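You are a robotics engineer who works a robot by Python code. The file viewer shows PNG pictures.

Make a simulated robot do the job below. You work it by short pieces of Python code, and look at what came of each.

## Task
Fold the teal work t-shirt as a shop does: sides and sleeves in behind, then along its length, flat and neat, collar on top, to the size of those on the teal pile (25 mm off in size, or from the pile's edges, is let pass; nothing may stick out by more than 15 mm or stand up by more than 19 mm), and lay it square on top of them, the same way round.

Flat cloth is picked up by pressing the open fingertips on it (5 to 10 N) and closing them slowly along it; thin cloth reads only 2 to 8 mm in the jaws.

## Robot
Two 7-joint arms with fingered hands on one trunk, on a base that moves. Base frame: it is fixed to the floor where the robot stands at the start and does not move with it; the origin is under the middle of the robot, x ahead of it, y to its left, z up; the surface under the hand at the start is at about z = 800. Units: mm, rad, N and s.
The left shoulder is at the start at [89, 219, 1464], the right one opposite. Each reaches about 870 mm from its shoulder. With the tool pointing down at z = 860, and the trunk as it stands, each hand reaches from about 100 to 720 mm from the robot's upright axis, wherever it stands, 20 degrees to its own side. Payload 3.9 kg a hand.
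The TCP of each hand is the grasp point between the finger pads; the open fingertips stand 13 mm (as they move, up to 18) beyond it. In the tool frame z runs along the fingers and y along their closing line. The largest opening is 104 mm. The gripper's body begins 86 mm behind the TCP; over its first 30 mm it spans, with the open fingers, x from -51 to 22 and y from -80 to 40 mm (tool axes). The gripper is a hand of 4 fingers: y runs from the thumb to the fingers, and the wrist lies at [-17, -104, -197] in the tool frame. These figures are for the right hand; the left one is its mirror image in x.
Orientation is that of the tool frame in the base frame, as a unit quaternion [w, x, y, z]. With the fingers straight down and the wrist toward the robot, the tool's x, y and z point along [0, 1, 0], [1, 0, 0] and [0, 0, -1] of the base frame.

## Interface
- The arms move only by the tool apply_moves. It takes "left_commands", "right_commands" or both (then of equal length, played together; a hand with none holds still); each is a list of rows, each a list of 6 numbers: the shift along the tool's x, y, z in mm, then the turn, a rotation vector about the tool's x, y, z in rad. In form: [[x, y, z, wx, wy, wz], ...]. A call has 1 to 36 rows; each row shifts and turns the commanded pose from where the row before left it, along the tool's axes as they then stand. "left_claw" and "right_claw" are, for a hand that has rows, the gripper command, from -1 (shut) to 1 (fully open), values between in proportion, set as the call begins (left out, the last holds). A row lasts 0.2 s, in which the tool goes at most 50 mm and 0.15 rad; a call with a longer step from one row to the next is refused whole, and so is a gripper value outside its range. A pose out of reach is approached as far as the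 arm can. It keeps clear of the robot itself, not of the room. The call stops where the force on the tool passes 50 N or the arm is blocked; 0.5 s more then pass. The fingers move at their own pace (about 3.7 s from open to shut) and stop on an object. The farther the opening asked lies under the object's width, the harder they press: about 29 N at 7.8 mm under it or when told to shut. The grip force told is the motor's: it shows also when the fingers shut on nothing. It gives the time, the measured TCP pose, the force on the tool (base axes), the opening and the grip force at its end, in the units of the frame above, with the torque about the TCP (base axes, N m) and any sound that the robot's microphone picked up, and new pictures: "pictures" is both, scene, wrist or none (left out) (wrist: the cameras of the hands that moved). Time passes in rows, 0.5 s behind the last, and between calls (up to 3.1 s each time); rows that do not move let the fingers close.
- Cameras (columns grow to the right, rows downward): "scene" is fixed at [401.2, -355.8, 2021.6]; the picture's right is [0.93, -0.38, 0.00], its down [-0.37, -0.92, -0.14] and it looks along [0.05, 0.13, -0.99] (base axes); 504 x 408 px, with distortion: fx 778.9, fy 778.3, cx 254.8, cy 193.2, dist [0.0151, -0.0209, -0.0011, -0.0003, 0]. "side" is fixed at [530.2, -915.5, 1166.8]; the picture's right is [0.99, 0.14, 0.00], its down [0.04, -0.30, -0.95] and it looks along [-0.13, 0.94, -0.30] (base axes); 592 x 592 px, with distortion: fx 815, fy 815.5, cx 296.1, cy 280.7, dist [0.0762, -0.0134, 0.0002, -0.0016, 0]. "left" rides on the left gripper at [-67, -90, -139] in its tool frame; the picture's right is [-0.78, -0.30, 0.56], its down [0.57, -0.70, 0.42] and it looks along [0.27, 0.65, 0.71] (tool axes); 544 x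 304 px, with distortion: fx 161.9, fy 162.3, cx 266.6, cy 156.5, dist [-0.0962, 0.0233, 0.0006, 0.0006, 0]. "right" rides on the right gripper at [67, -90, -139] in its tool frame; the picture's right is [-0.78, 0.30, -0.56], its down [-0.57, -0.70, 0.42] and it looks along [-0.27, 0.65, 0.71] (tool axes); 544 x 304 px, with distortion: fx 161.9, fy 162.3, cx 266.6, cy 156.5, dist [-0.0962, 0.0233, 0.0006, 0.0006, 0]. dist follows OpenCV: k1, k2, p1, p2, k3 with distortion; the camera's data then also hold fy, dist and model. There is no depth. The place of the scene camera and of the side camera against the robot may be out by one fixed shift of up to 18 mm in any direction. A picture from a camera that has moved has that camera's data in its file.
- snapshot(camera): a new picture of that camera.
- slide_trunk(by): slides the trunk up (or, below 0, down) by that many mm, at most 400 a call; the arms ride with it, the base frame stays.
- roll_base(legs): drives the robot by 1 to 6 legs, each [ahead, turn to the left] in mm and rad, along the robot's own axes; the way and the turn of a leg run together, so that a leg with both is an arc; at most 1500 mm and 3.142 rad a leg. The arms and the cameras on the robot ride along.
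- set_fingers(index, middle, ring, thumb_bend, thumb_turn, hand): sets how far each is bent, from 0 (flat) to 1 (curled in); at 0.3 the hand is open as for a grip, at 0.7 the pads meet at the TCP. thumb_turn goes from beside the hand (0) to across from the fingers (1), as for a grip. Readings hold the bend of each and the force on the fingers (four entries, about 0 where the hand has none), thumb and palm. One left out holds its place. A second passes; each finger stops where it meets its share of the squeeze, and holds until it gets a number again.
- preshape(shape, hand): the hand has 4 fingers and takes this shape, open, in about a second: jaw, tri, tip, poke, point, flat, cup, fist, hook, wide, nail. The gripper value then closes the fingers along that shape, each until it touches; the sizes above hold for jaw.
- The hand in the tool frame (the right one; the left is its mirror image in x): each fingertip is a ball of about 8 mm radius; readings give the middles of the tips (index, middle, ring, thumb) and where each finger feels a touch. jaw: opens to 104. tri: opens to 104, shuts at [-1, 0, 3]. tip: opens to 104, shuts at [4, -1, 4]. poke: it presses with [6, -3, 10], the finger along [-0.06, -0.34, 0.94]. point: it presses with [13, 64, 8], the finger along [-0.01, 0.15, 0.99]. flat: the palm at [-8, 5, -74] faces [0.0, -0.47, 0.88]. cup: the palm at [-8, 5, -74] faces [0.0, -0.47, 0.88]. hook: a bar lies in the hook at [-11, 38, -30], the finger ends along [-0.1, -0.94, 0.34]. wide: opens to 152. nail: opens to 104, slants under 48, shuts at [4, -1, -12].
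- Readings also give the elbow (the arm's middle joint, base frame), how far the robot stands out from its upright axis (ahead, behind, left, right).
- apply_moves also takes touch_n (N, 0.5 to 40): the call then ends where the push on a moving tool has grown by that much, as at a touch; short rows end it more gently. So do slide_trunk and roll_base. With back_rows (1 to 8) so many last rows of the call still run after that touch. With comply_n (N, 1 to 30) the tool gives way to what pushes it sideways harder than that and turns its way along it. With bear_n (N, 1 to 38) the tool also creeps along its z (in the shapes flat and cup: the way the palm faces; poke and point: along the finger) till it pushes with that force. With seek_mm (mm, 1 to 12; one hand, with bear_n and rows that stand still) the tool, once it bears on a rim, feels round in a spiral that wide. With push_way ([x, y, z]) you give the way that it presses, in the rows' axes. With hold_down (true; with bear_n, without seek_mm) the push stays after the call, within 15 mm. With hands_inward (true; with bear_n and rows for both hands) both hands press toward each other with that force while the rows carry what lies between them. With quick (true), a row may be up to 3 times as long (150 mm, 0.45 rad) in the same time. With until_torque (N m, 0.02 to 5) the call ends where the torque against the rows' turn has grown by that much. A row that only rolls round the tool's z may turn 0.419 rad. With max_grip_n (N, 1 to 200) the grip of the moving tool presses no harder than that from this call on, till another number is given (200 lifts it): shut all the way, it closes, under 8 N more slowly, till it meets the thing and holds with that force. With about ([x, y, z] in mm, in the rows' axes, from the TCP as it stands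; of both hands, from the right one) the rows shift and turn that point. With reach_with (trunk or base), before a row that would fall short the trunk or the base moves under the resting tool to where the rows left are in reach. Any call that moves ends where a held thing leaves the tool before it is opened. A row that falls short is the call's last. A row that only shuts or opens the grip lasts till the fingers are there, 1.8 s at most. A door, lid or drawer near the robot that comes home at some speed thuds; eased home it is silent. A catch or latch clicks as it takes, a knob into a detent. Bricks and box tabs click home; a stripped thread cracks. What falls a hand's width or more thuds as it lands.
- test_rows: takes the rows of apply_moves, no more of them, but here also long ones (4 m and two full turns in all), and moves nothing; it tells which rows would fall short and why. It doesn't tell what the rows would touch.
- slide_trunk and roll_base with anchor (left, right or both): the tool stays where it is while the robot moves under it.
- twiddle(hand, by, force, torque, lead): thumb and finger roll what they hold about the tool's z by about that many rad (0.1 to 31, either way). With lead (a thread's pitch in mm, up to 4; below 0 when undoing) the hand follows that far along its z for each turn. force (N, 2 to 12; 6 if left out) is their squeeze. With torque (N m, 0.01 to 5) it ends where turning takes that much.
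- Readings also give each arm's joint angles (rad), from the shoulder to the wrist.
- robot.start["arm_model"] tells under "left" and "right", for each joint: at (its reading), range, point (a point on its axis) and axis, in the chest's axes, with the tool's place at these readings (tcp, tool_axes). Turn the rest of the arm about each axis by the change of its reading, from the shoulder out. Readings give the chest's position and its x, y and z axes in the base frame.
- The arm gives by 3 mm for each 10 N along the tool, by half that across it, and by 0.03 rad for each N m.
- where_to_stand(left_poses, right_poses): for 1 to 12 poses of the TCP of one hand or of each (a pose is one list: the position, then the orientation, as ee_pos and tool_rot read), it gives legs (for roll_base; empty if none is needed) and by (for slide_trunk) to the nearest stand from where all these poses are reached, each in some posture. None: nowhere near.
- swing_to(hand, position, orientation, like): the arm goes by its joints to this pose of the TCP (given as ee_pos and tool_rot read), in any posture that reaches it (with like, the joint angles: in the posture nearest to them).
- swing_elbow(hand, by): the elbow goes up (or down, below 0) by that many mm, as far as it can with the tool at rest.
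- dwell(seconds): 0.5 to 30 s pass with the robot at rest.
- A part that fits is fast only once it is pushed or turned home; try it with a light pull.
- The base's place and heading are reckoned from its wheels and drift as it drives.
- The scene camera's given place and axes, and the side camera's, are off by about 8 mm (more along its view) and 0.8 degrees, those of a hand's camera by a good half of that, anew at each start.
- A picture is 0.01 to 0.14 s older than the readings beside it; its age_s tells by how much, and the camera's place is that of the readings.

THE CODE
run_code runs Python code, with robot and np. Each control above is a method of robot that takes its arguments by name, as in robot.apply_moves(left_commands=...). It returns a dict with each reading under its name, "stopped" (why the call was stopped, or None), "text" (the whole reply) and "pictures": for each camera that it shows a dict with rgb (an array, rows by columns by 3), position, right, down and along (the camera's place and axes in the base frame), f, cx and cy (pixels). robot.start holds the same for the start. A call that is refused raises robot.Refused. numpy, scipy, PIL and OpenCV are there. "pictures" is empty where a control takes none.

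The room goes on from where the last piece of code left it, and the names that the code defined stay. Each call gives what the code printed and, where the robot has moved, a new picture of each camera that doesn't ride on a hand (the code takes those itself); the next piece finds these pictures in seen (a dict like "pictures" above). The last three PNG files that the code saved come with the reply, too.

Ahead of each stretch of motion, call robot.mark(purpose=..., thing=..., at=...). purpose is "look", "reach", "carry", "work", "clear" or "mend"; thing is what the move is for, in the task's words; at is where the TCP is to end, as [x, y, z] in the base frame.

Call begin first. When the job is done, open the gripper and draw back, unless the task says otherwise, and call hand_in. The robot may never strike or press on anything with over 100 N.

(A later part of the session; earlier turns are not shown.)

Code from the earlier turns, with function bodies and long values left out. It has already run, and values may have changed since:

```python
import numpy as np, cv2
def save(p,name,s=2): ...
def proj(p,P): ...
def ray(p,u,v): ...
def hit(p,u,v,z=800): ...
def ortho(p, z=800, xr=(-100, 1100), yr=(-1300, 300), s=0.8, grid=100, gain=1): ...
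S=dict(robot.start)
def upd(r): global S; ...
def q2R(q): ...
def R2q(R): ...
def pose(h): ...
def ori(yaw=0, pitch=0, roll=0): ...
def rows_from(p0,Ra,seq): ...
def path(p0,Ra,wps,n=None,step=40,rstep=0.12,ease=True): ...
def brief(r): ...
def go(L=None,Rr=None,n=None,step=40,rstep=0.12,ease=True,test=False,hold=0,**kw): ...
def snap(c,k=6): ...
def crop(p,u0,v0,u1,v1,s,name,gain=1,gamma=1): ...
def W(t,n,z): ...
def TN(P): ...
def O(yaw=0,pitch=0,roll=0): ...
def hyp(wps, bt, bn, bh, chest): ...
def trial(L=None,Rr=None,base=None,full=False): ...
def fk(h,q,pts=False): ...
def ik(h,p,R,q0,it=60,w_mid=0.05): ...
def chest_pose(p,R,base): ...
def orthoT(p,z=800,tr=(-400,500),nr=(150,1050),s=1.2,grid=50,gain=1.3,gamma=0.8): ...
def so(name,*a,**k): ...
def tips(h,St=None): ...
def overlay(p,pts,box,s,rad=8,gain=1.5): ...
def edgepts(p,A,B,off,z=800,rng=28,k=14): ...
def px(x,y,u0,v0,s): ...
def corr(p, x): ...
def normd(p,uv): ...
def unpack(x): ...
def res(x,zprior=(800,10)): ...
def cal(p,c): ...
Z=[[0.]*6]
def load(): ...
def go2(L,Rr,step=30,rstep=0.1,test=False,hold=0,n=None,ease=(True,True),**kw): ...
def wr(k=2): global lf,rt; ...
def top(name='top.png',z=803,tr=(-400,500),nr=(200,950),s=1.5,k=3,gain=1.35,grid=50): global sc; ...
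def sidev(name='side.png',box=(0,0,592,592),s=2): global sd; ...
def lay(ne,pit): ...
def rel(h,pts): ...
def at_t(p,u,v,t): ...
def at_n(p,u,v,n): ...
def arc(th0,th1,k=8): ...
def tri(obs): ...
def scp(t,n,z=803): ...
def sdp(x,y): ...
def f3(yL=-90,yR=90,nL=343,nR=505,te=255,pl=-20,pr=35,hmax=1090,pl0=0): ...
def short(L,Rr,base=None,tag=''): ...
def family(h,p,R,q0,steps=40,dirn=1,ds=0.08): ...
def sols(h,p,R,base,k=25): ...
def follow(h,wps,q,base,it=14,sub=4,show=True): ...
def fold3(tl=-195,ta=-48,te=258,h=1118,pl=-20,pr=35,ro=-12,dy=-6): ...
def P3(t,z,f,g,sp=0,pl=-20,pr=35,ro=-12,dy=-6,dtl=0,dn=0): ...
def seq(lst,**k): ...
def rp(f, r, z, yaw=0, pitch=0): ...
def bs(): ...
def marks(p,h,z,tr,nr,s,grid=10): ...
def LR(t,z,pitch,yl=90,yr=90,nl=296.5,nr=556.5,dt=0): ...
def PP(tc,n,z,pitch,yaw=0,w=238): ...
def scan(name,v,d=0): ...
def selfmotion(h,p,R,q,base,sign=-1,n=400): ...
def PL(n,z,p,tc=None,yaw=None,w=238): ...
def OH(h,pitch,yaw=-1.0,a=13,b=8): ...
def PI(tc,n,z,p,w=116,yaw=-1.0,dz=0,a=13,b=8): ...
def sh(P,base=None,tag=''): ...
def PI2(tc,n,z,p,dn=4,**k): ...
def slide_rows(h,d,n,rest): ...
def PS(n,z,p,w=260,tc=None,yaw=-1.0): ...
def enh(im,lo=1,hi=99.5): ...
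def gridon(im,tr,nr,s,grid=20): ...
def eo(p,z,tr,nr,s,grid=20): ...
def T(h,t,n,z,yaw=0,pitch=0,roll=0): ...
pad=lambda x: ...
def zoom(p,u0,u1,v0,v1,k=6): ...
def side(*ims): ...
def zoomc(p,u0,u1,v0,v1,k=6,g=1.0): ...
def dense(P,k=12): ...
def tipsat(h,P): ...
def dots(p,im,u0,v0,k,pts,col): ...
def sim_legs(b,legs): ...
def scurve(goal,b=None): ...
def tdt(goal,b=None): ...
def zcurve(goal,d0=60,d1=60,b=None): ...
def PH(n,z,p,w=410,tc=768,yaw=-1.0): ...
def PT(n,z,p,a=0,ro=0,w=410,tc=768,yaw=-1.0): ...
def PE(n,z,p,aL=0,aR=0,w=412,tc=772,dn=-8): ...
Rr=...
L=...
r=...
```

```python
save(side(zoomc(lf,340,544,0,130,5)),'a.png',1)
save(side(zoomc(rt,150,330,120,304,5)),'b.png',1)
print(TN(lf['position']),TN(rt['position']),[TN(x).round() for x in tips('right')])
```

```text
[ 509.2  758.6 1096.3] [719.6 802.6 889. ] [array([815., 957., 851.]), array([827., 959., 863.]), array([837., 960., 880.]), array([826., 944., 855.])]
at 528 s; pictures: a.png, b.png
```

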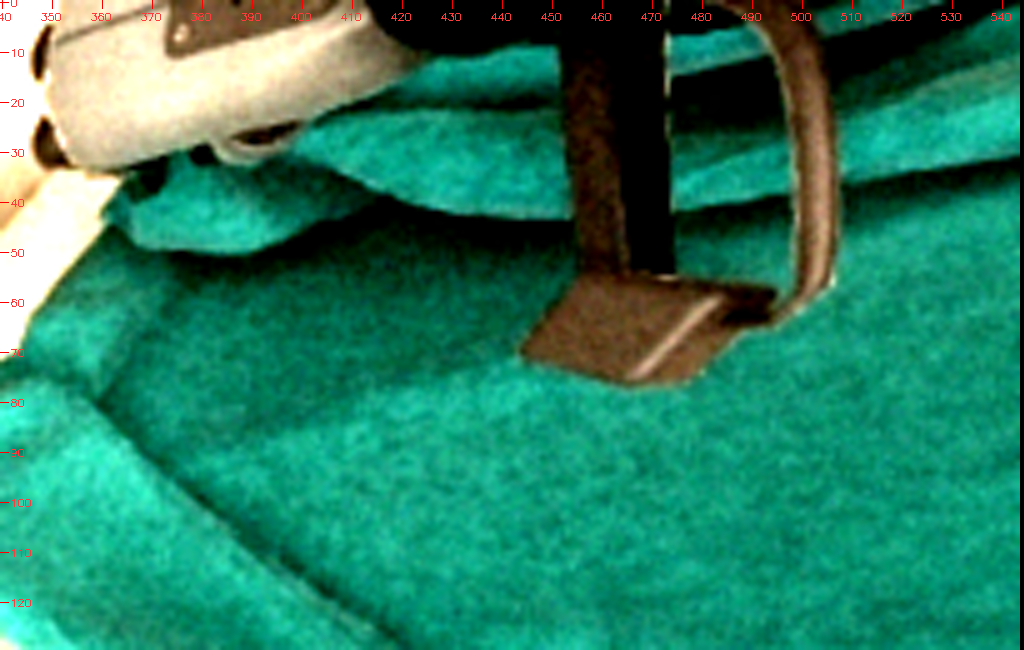

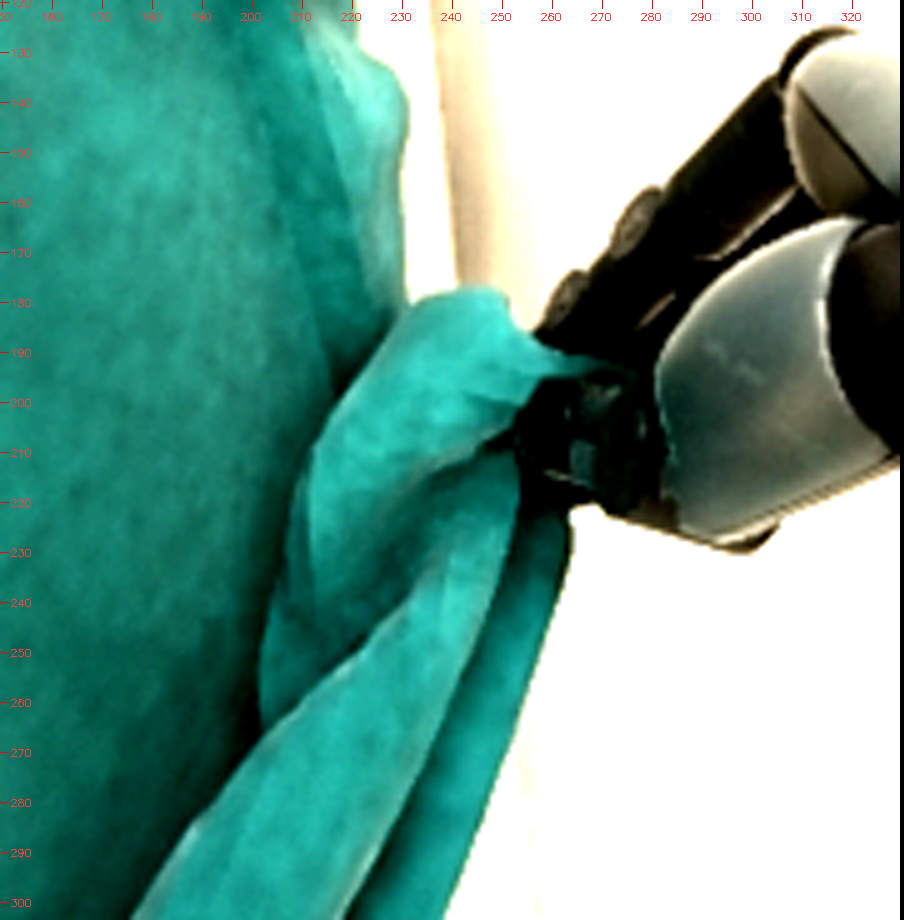

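```python
L=[T('left',500,835,975,-28,-5)];Rr=[T('right',788,955,856,15,15,-54)]
r=go2(L,Rr,step=12,rstep=0.06,test=True)
def campos(h,P):
    c=np.array([67 if h=='right' else -67,-90,-139.]);return TN(P[0]+P[1].apply(c)).round()
print(campos('right',Rr[0]),campos('left',L[0]))
if 'every row' in r['text']:
    robot.mark(purpose='mend',thing='right side flap of the teal t-shirt',at=list(map(float,Rr[0][0])))
    go2(L,Rr,step=12,rstep=0.06);wr(2)
    save(side(eo(lf,802,(550,1100),(450,1050),1.3,50),eo(rt,802,(550,1100),(450,1050),1.3,50)),'o.png',1)
```

```text
6 every row is in reach
[695. 803. 867.] [ 523.  735. 1121.]
rows 6 stopped None t 529.9
left TN [500.  833.9 975.2] F [ 1.   0.2 -0.2] M [  29.  -128.7   82.5] cop y None cop x None tips z [970.7 971.  974.4 974.7] w 0.0 [0.0, 0.0, 0.0, 0.0, 0.1, 0.0]
right TN [788.1 955.4 856. ] F [ 1.4 -1.3  0.5] M [-211.4 -257.9  165.4] cop y None cop x None tips z [848.7 862.8 880.3 853.4] w 0.0 [0.1, 0.0, 0.1, 0.1, 0.0, 0.1]
at 530 s; pictures: scene, side, wrists.png, o.png
```

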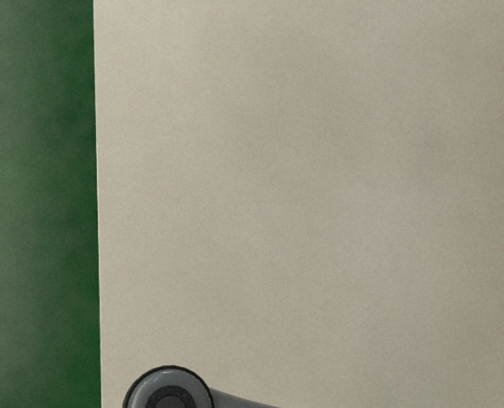

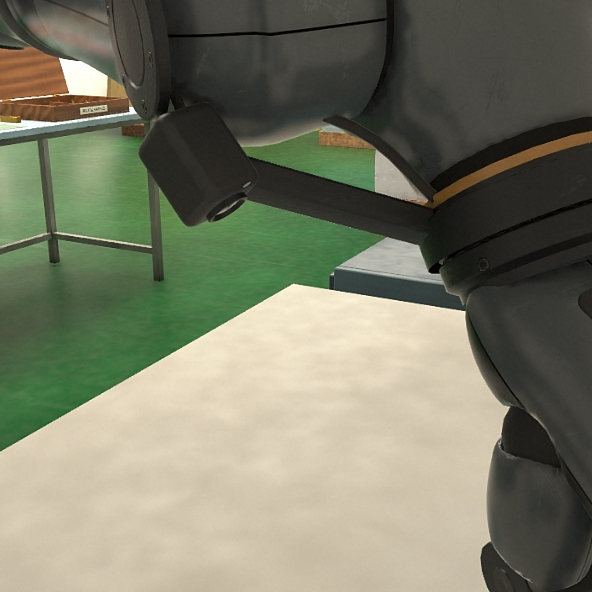

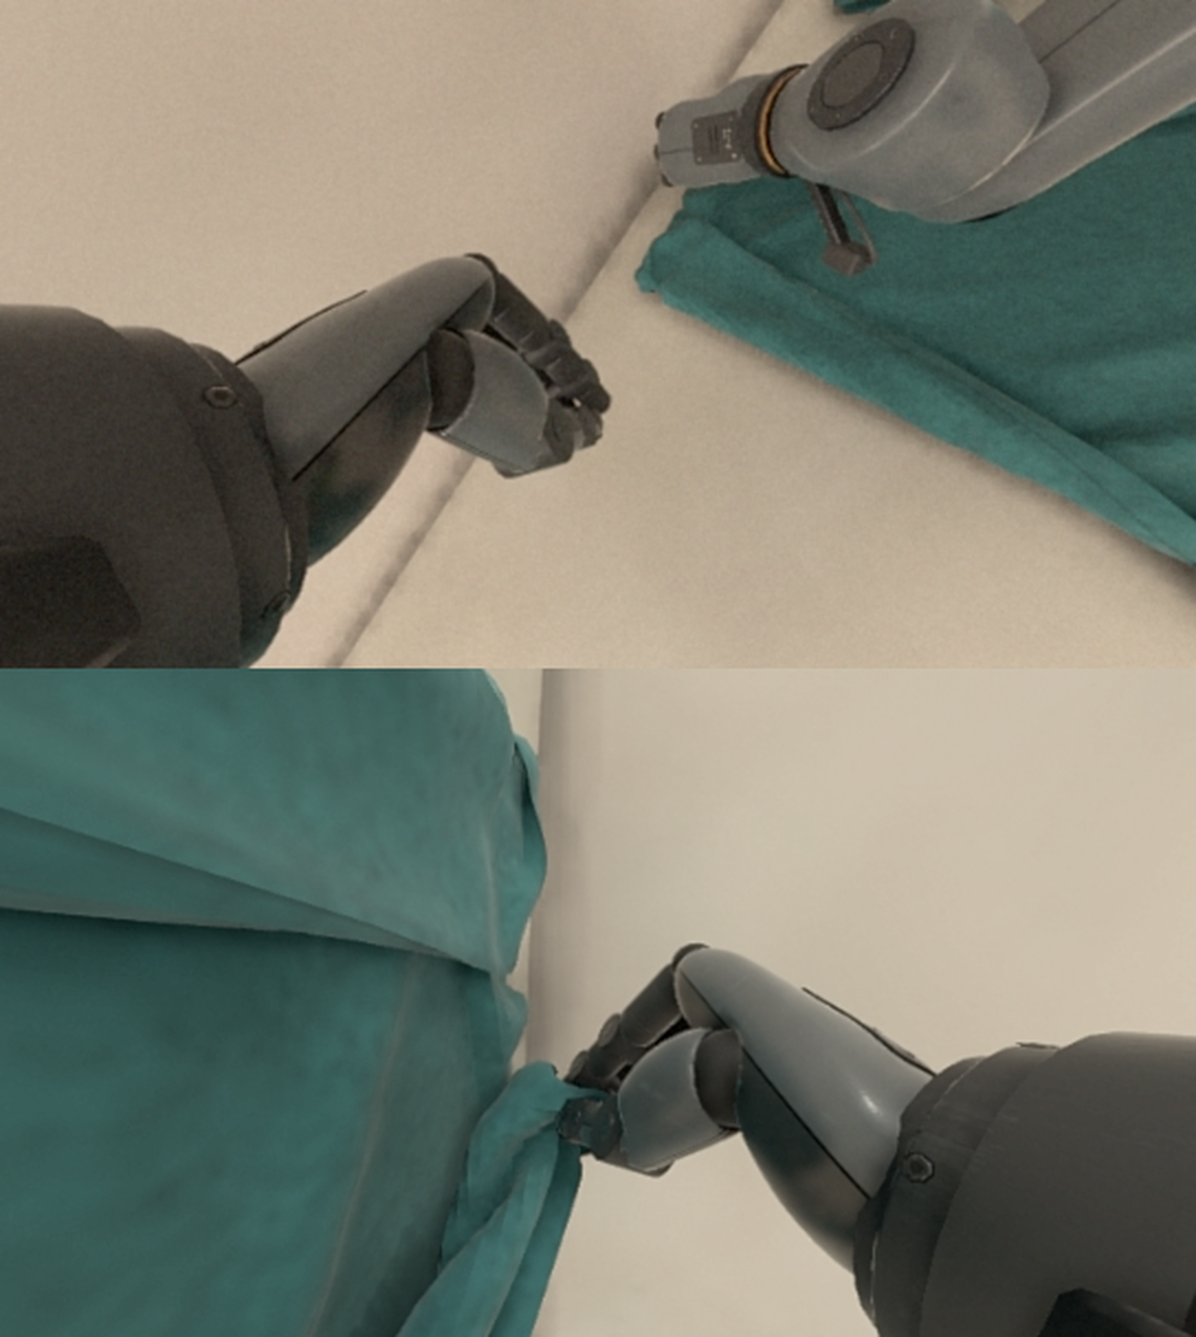

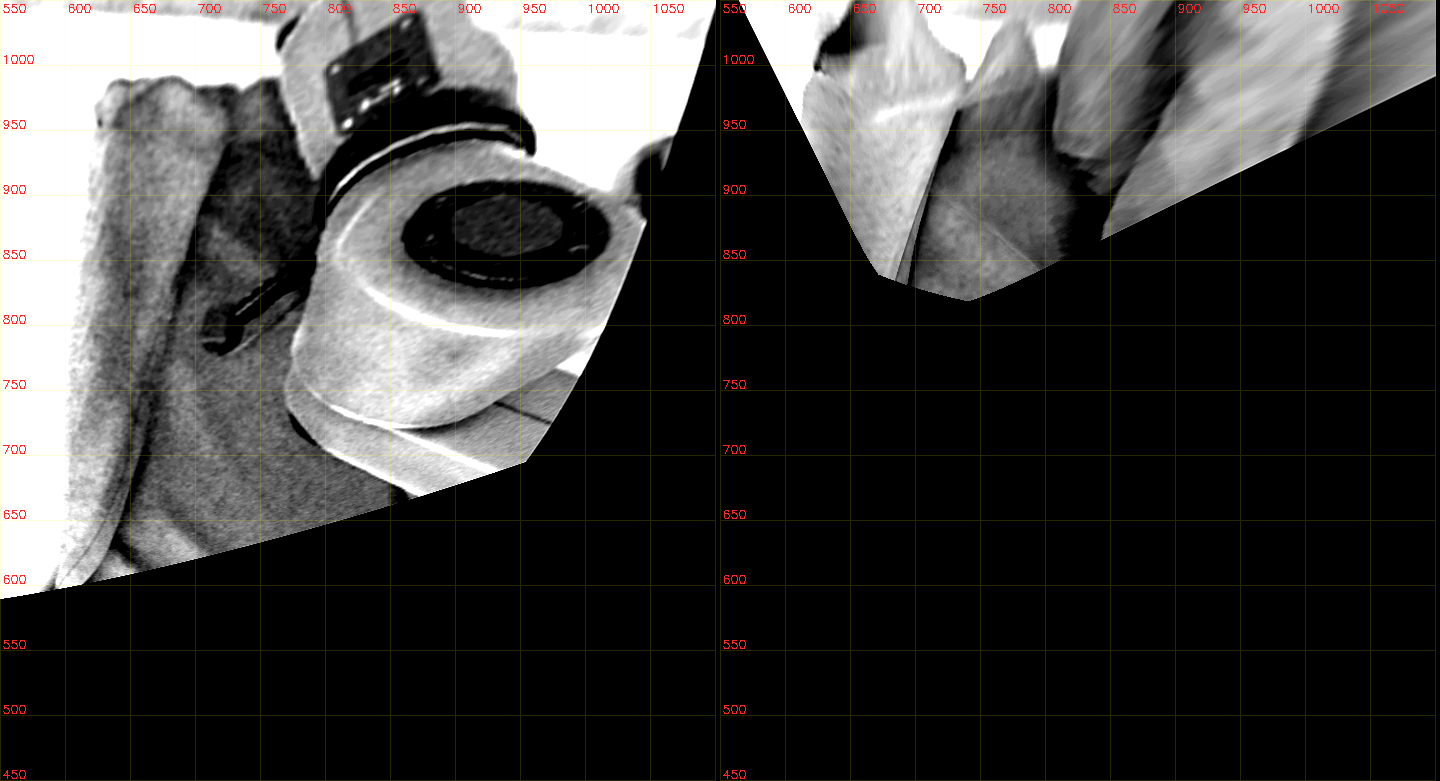

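```python
print('side cam',TN(np.array([530.2,-915.5,1166.8])))
L=[T('left',505,830,978,-26,-6),T('left',560,800,990,-12,-12)];Rr=[T('right',785,958,900,12,10,-40),T('right',930,860,990,12,-12,0)]
r=go2(L,Rr,step=25,rstep=0.1,test=True)
if 'every row' in r['text']:
    robot.mark(purpose='clear',thing='right side flap of the teal t-shirt',at=list(map(float,Rr[-1][0])))
    upd(robot.apply_moves(right_commands=Z*6,right_claw=-0.1));print(S['right_width'])
    go2(L,Rr,step=25,rstep=0.1);wr(3)
    save(side(eo(lf,802,(520,1120),(450,1050),1.3,50),eo(rt,802,(520,1120),(450,1050),1.3,50)),'o.png',1)
```

```text
side cam [ 686.   805.4 1166.8]
13 every row is in reach
47.8
rows 13 stopped None t 536.1
left TN [560.2 799.7 989.7] F [ 0.8  0.4 -0.3] M [  59.7 -118.4   75.6] cop y None cop x None tips z [984.8 984.9 988.4 989.6] w 0.0 [0.0, 0.0, 0.0, 0.0, 0.0, 0.0]
right TN [931.7 860.4 989.9] F [0.5 0.  0.5] M [-18.9 -64.6  23.8] cop y None cop x None tips z [979.6 979.3 983.5 993.2] w 47.5 [0.0, 0.0, 0.0, 0.0, 0.1, 0.0]
at 536 s; pictures: scene, side, wrists.png, o.png
```

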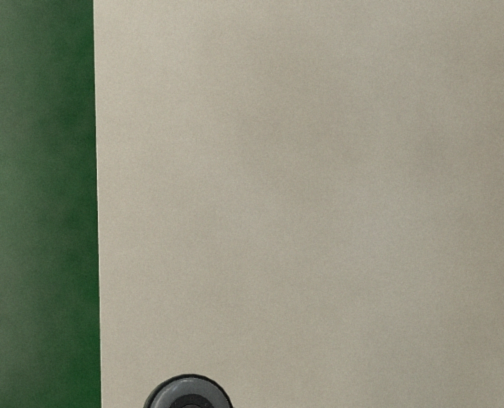

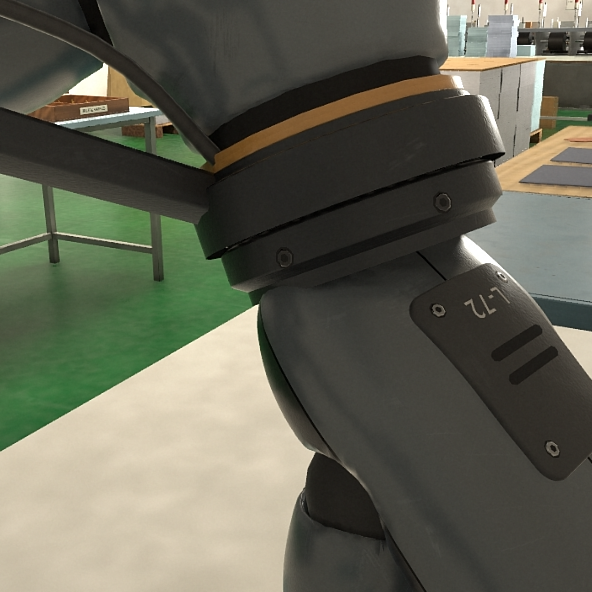

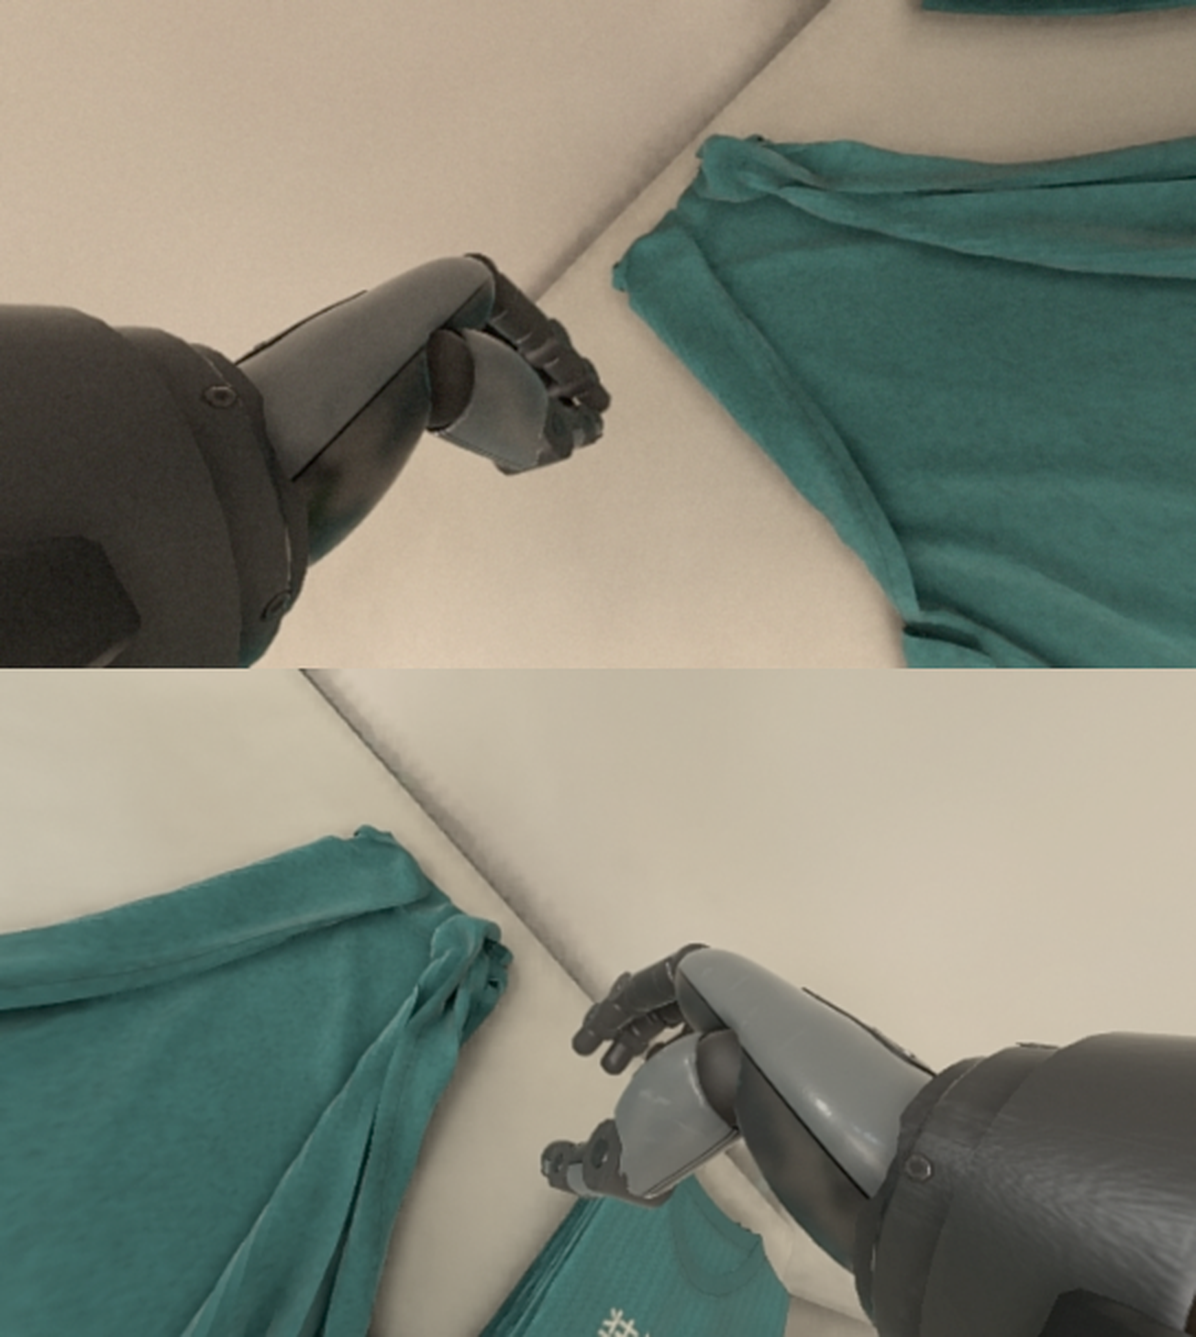

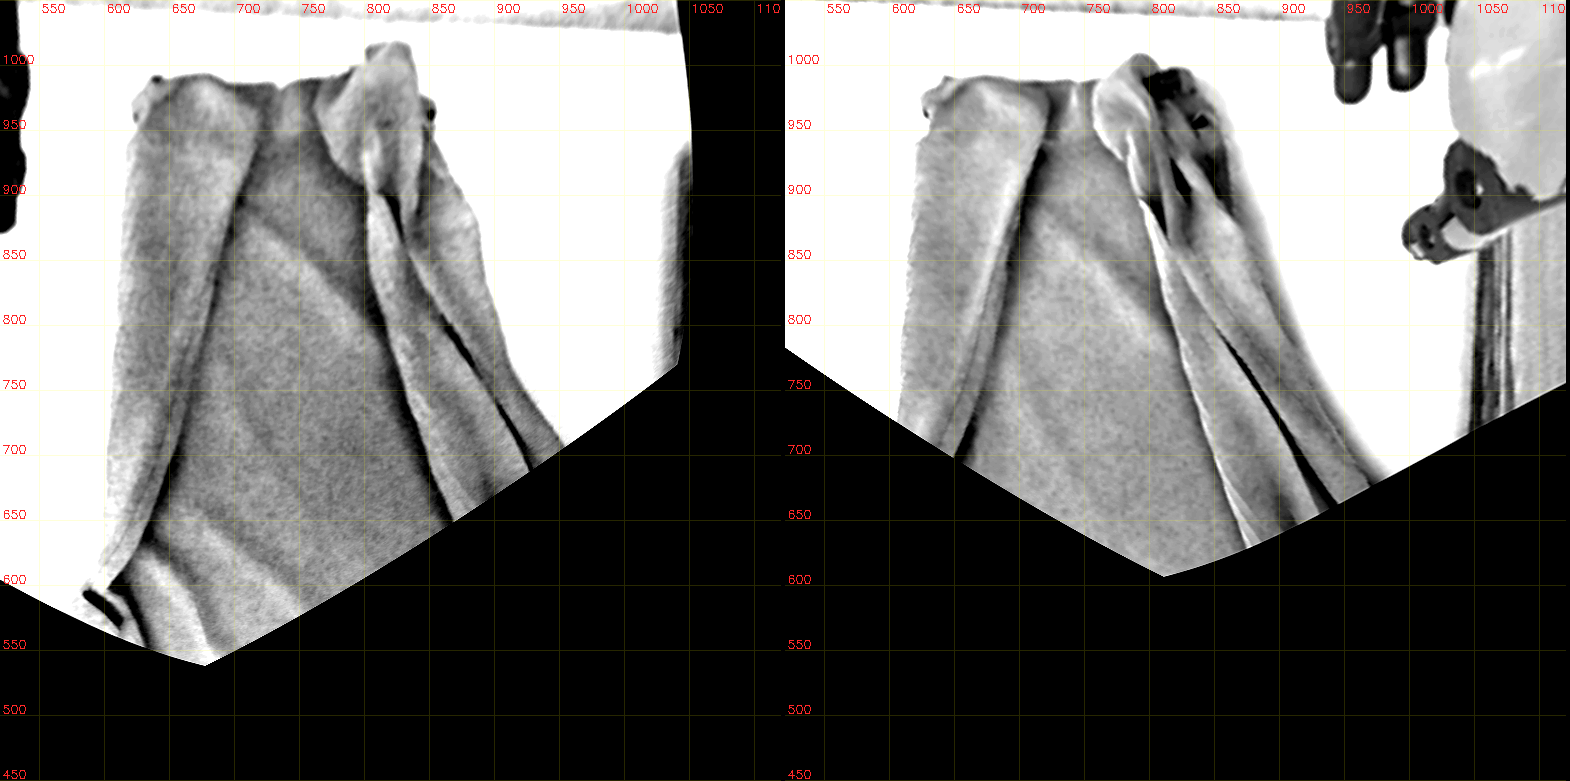

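```python
save(zoomc(rt,130,250,100,240,8),'b.png',1)
save(zoomc(lf,300,440,45,125,8),'a.png',1)
print(TN(lf['position']),TN(rt['position']))
```

```text
[ 611.6  727.6 1147.4] [ 877.1  792.7 1151.3]
at 536 s; pictures: b.png, a.png
```

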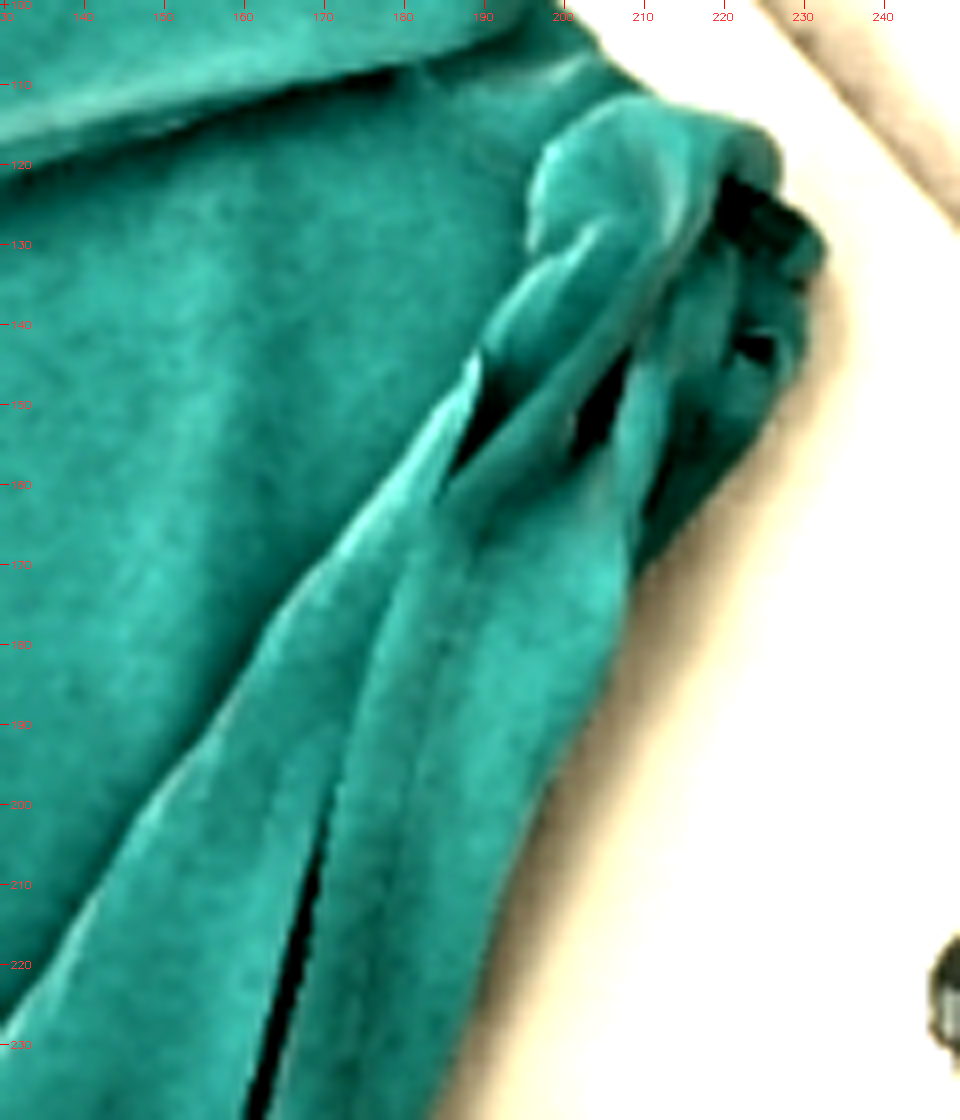

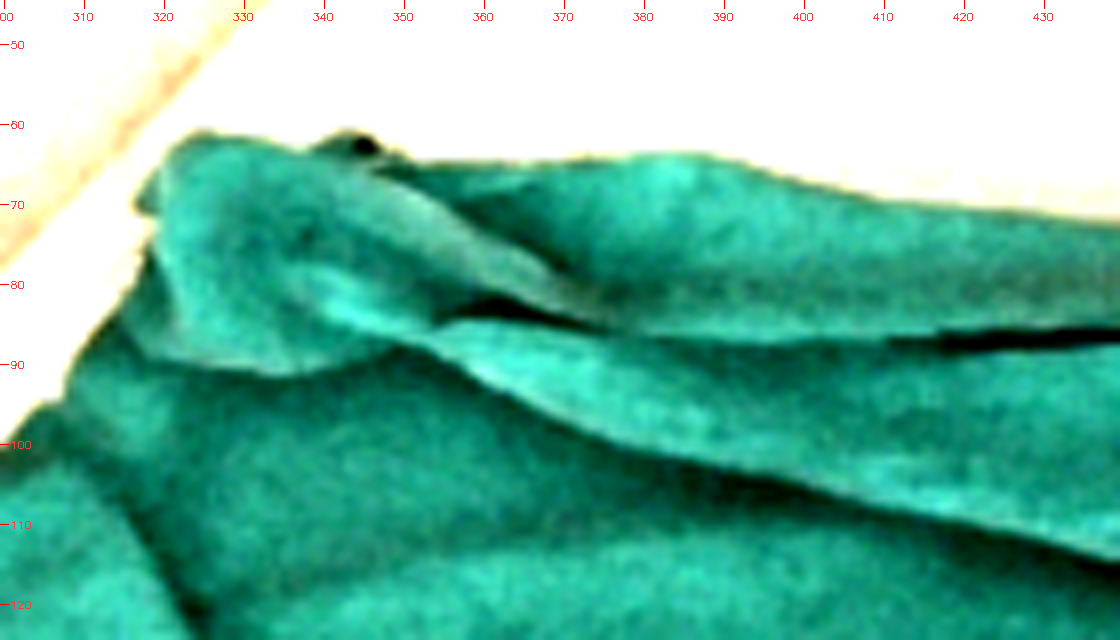

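```python
L=[T('left',640,600,1000,-18,-16)];Rr=[T('right',1010,640,1000,22,-18,0)]
r=go2(L,Rr,step=40,rstep=0.1,test=True)
if 'every row' in r['text']:
    robot.mark(purpose='look',thing='pleats in the right side of the teal t-shirt',at=list(map(float,Rr[-1][0])))
    go2(L,Rr,step=40,rstep=0.1);wr(3)
    save(side(eo(lf,802,(450,1200),(250,1050),1.05,50),eo(rt,802,(450,1200),(250,1050),1.05,50)),'o.png',1)
```

```text
8 left hand would fall short: row 7, 8 (row 7: joint 4, 6 at its end (1 is at the shoulder); short by 19.0 mm and 0.017 rad; another posture of the arm reaches the last pose; with reach_with the robot looks for a place from which the rows are in reach)
at 536 s; pictures: scene, side
```

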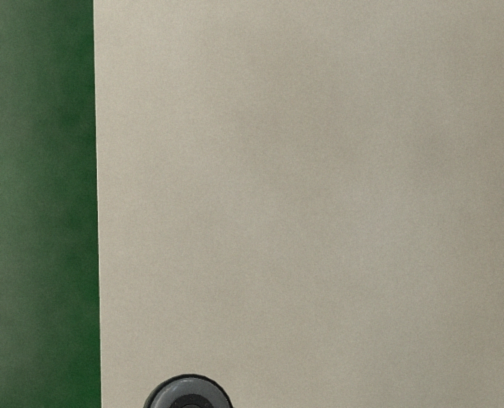

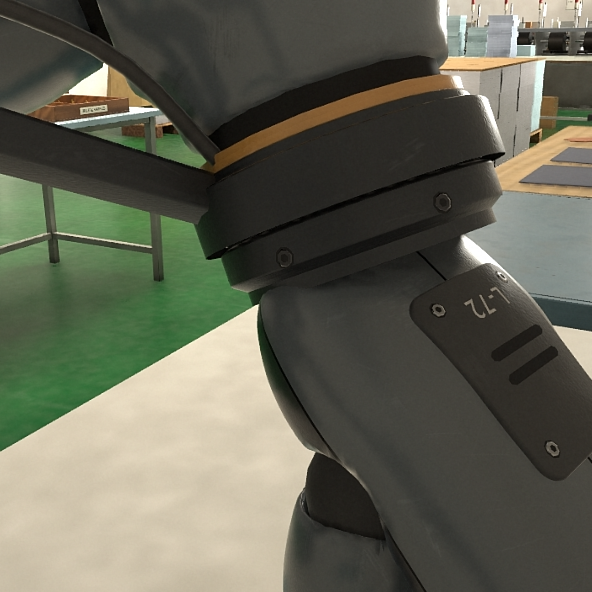

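```python
L=[T('left',640,650,975,-22,-12)];Rr=[T('right',1040,650,985,28,-15,0)]
r=go2(L,Rr,step=40,rstep=0.1,test=True)
if 'every row' in r['text']:
    robot.mark(purpose='look',thing='pleats in the right side of the teal t-shirt',at=list(map(float,Rr[-1][0])))
    go2(L,Rr,step=40,rstep=0.1);wr(3)
    save(side(eo(lf,802,(450,1200),(250,1050),1.05,50),eo(rt,802,(450,1200),(250,1050),1.05,50)),'o.png',1)
```

```text
8 every row is in reach
rows 8 stopped None t 538.1
left TN [641.2 650.1 975.9] F [ 1.   0.3 -0.4] M [  51.9 -125.1   77.1] cop y None cop x None tips z [971.  971.  974.4 975.8] w 0.0 [0.0, 0.0, 0.0, 0.1, 0.0, 0.0]
right TN [1038.3  649.6  985. ] F [0.4 0.2 0.4] M [ -1.3 -58.8  15.5] cop y None cop x None tips z [973.  973.2 977.9 989.8] w 47.5 [0.1, 0.0, 0.1, 0.1, 0.1, 0.0]
at 538 s; pictures: scene, side, wrists.png, o.png
```

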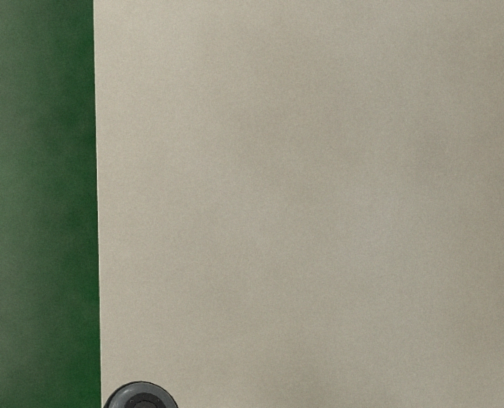

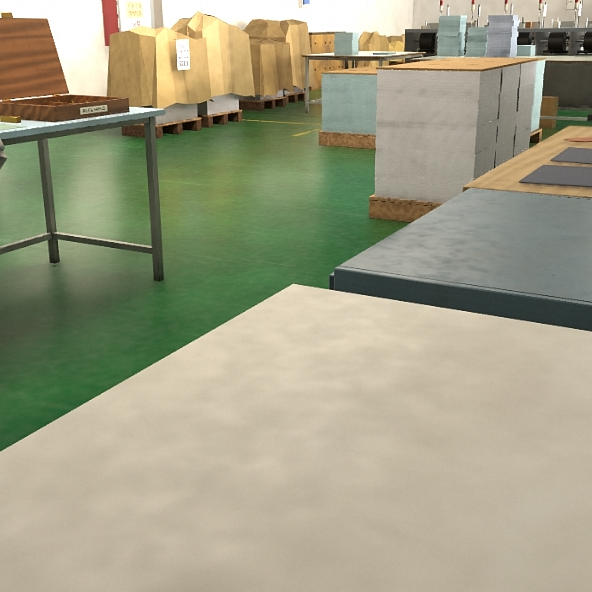

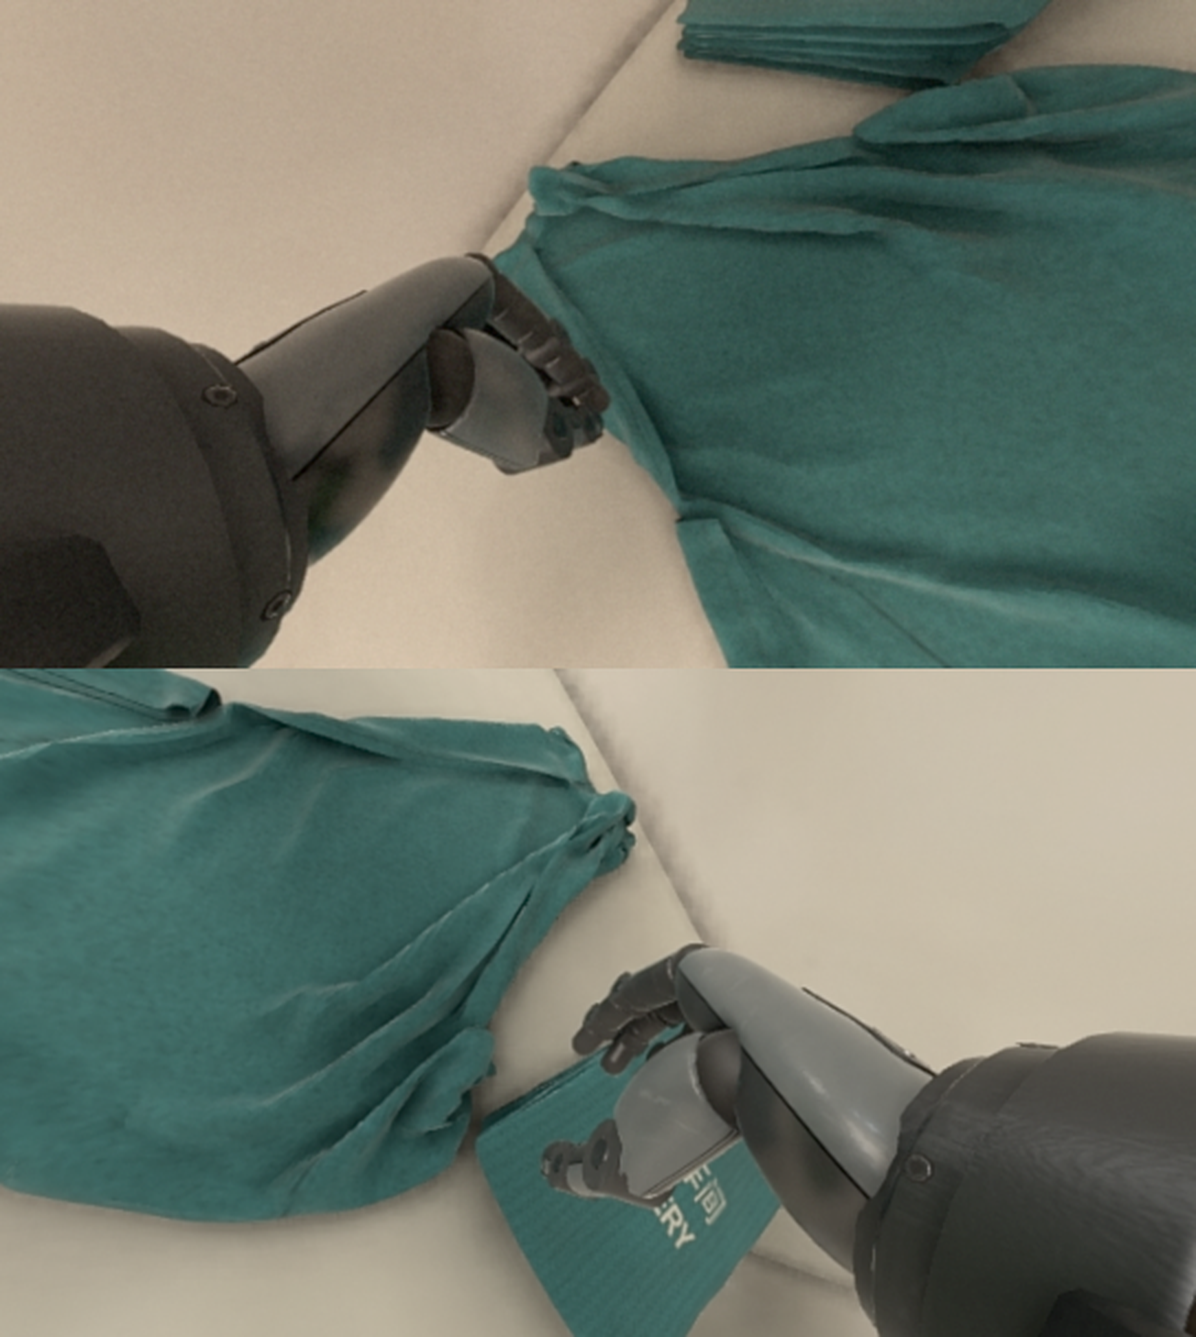

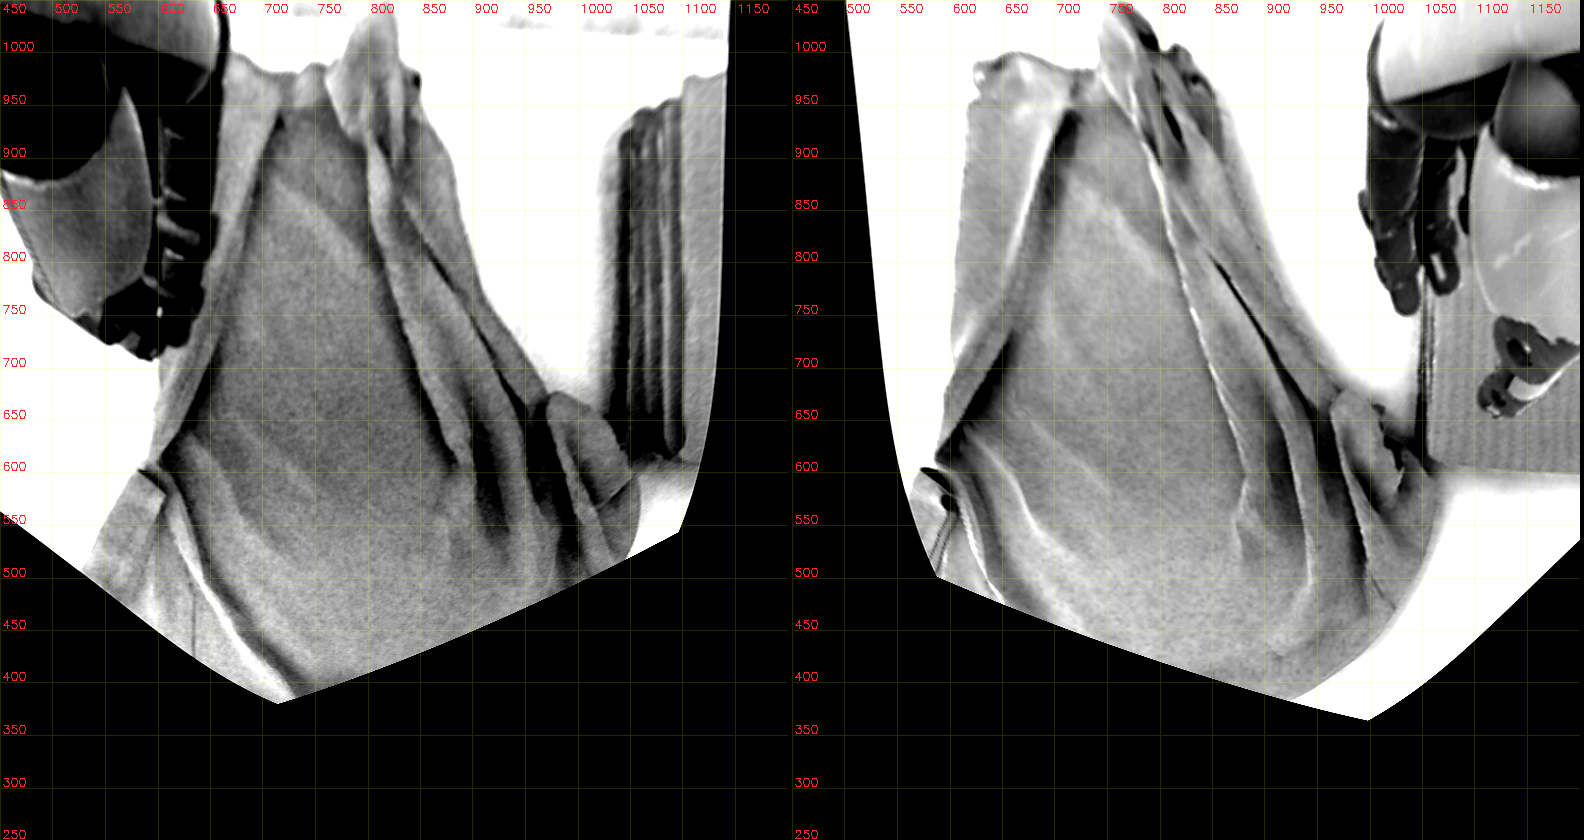

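```python
robot.mark(purpose='mend',thing='collar end of the teal t-shirt',at=list(map(float,W(1035,370,985))))
r=upd(robot.roll_base(legs=[[-280,0]]));print(r['stopped']);bs();load();wr(3)
save(side(eo(lf,802,(420,1170),(200,800),1.05,50),eo(rt,802,(420,1170),(200,800),1.05,50)),'o.png',1)
```

```text
None
base t,n [780.6 -45.2] heading -1.8 chest 1249.1
left TN [635.1 378.3 974.8] F [ 0.7  0.5 -0.1] M [  49.6 -101.4   52.4] cop y None cop x None tips z [969.9 969.9 973.4 974.7] w 0.0 [0.0, 0.1, 0.0, 0.0, 0.1, 0.0]
right TN [1032.9  375.3  983.8] F [0.3 0.  1.1] M [-66.5 -28.4   8.3] cop y -58.9 cop x 25.1 tips z [971.7 971.8 976.6 988.8] w 47.5 [0.0, 0.1, 0.0, 0.1, 0.0, 0.1]
at 540 s; pictures: scene, side, wrists.png, o.png
```

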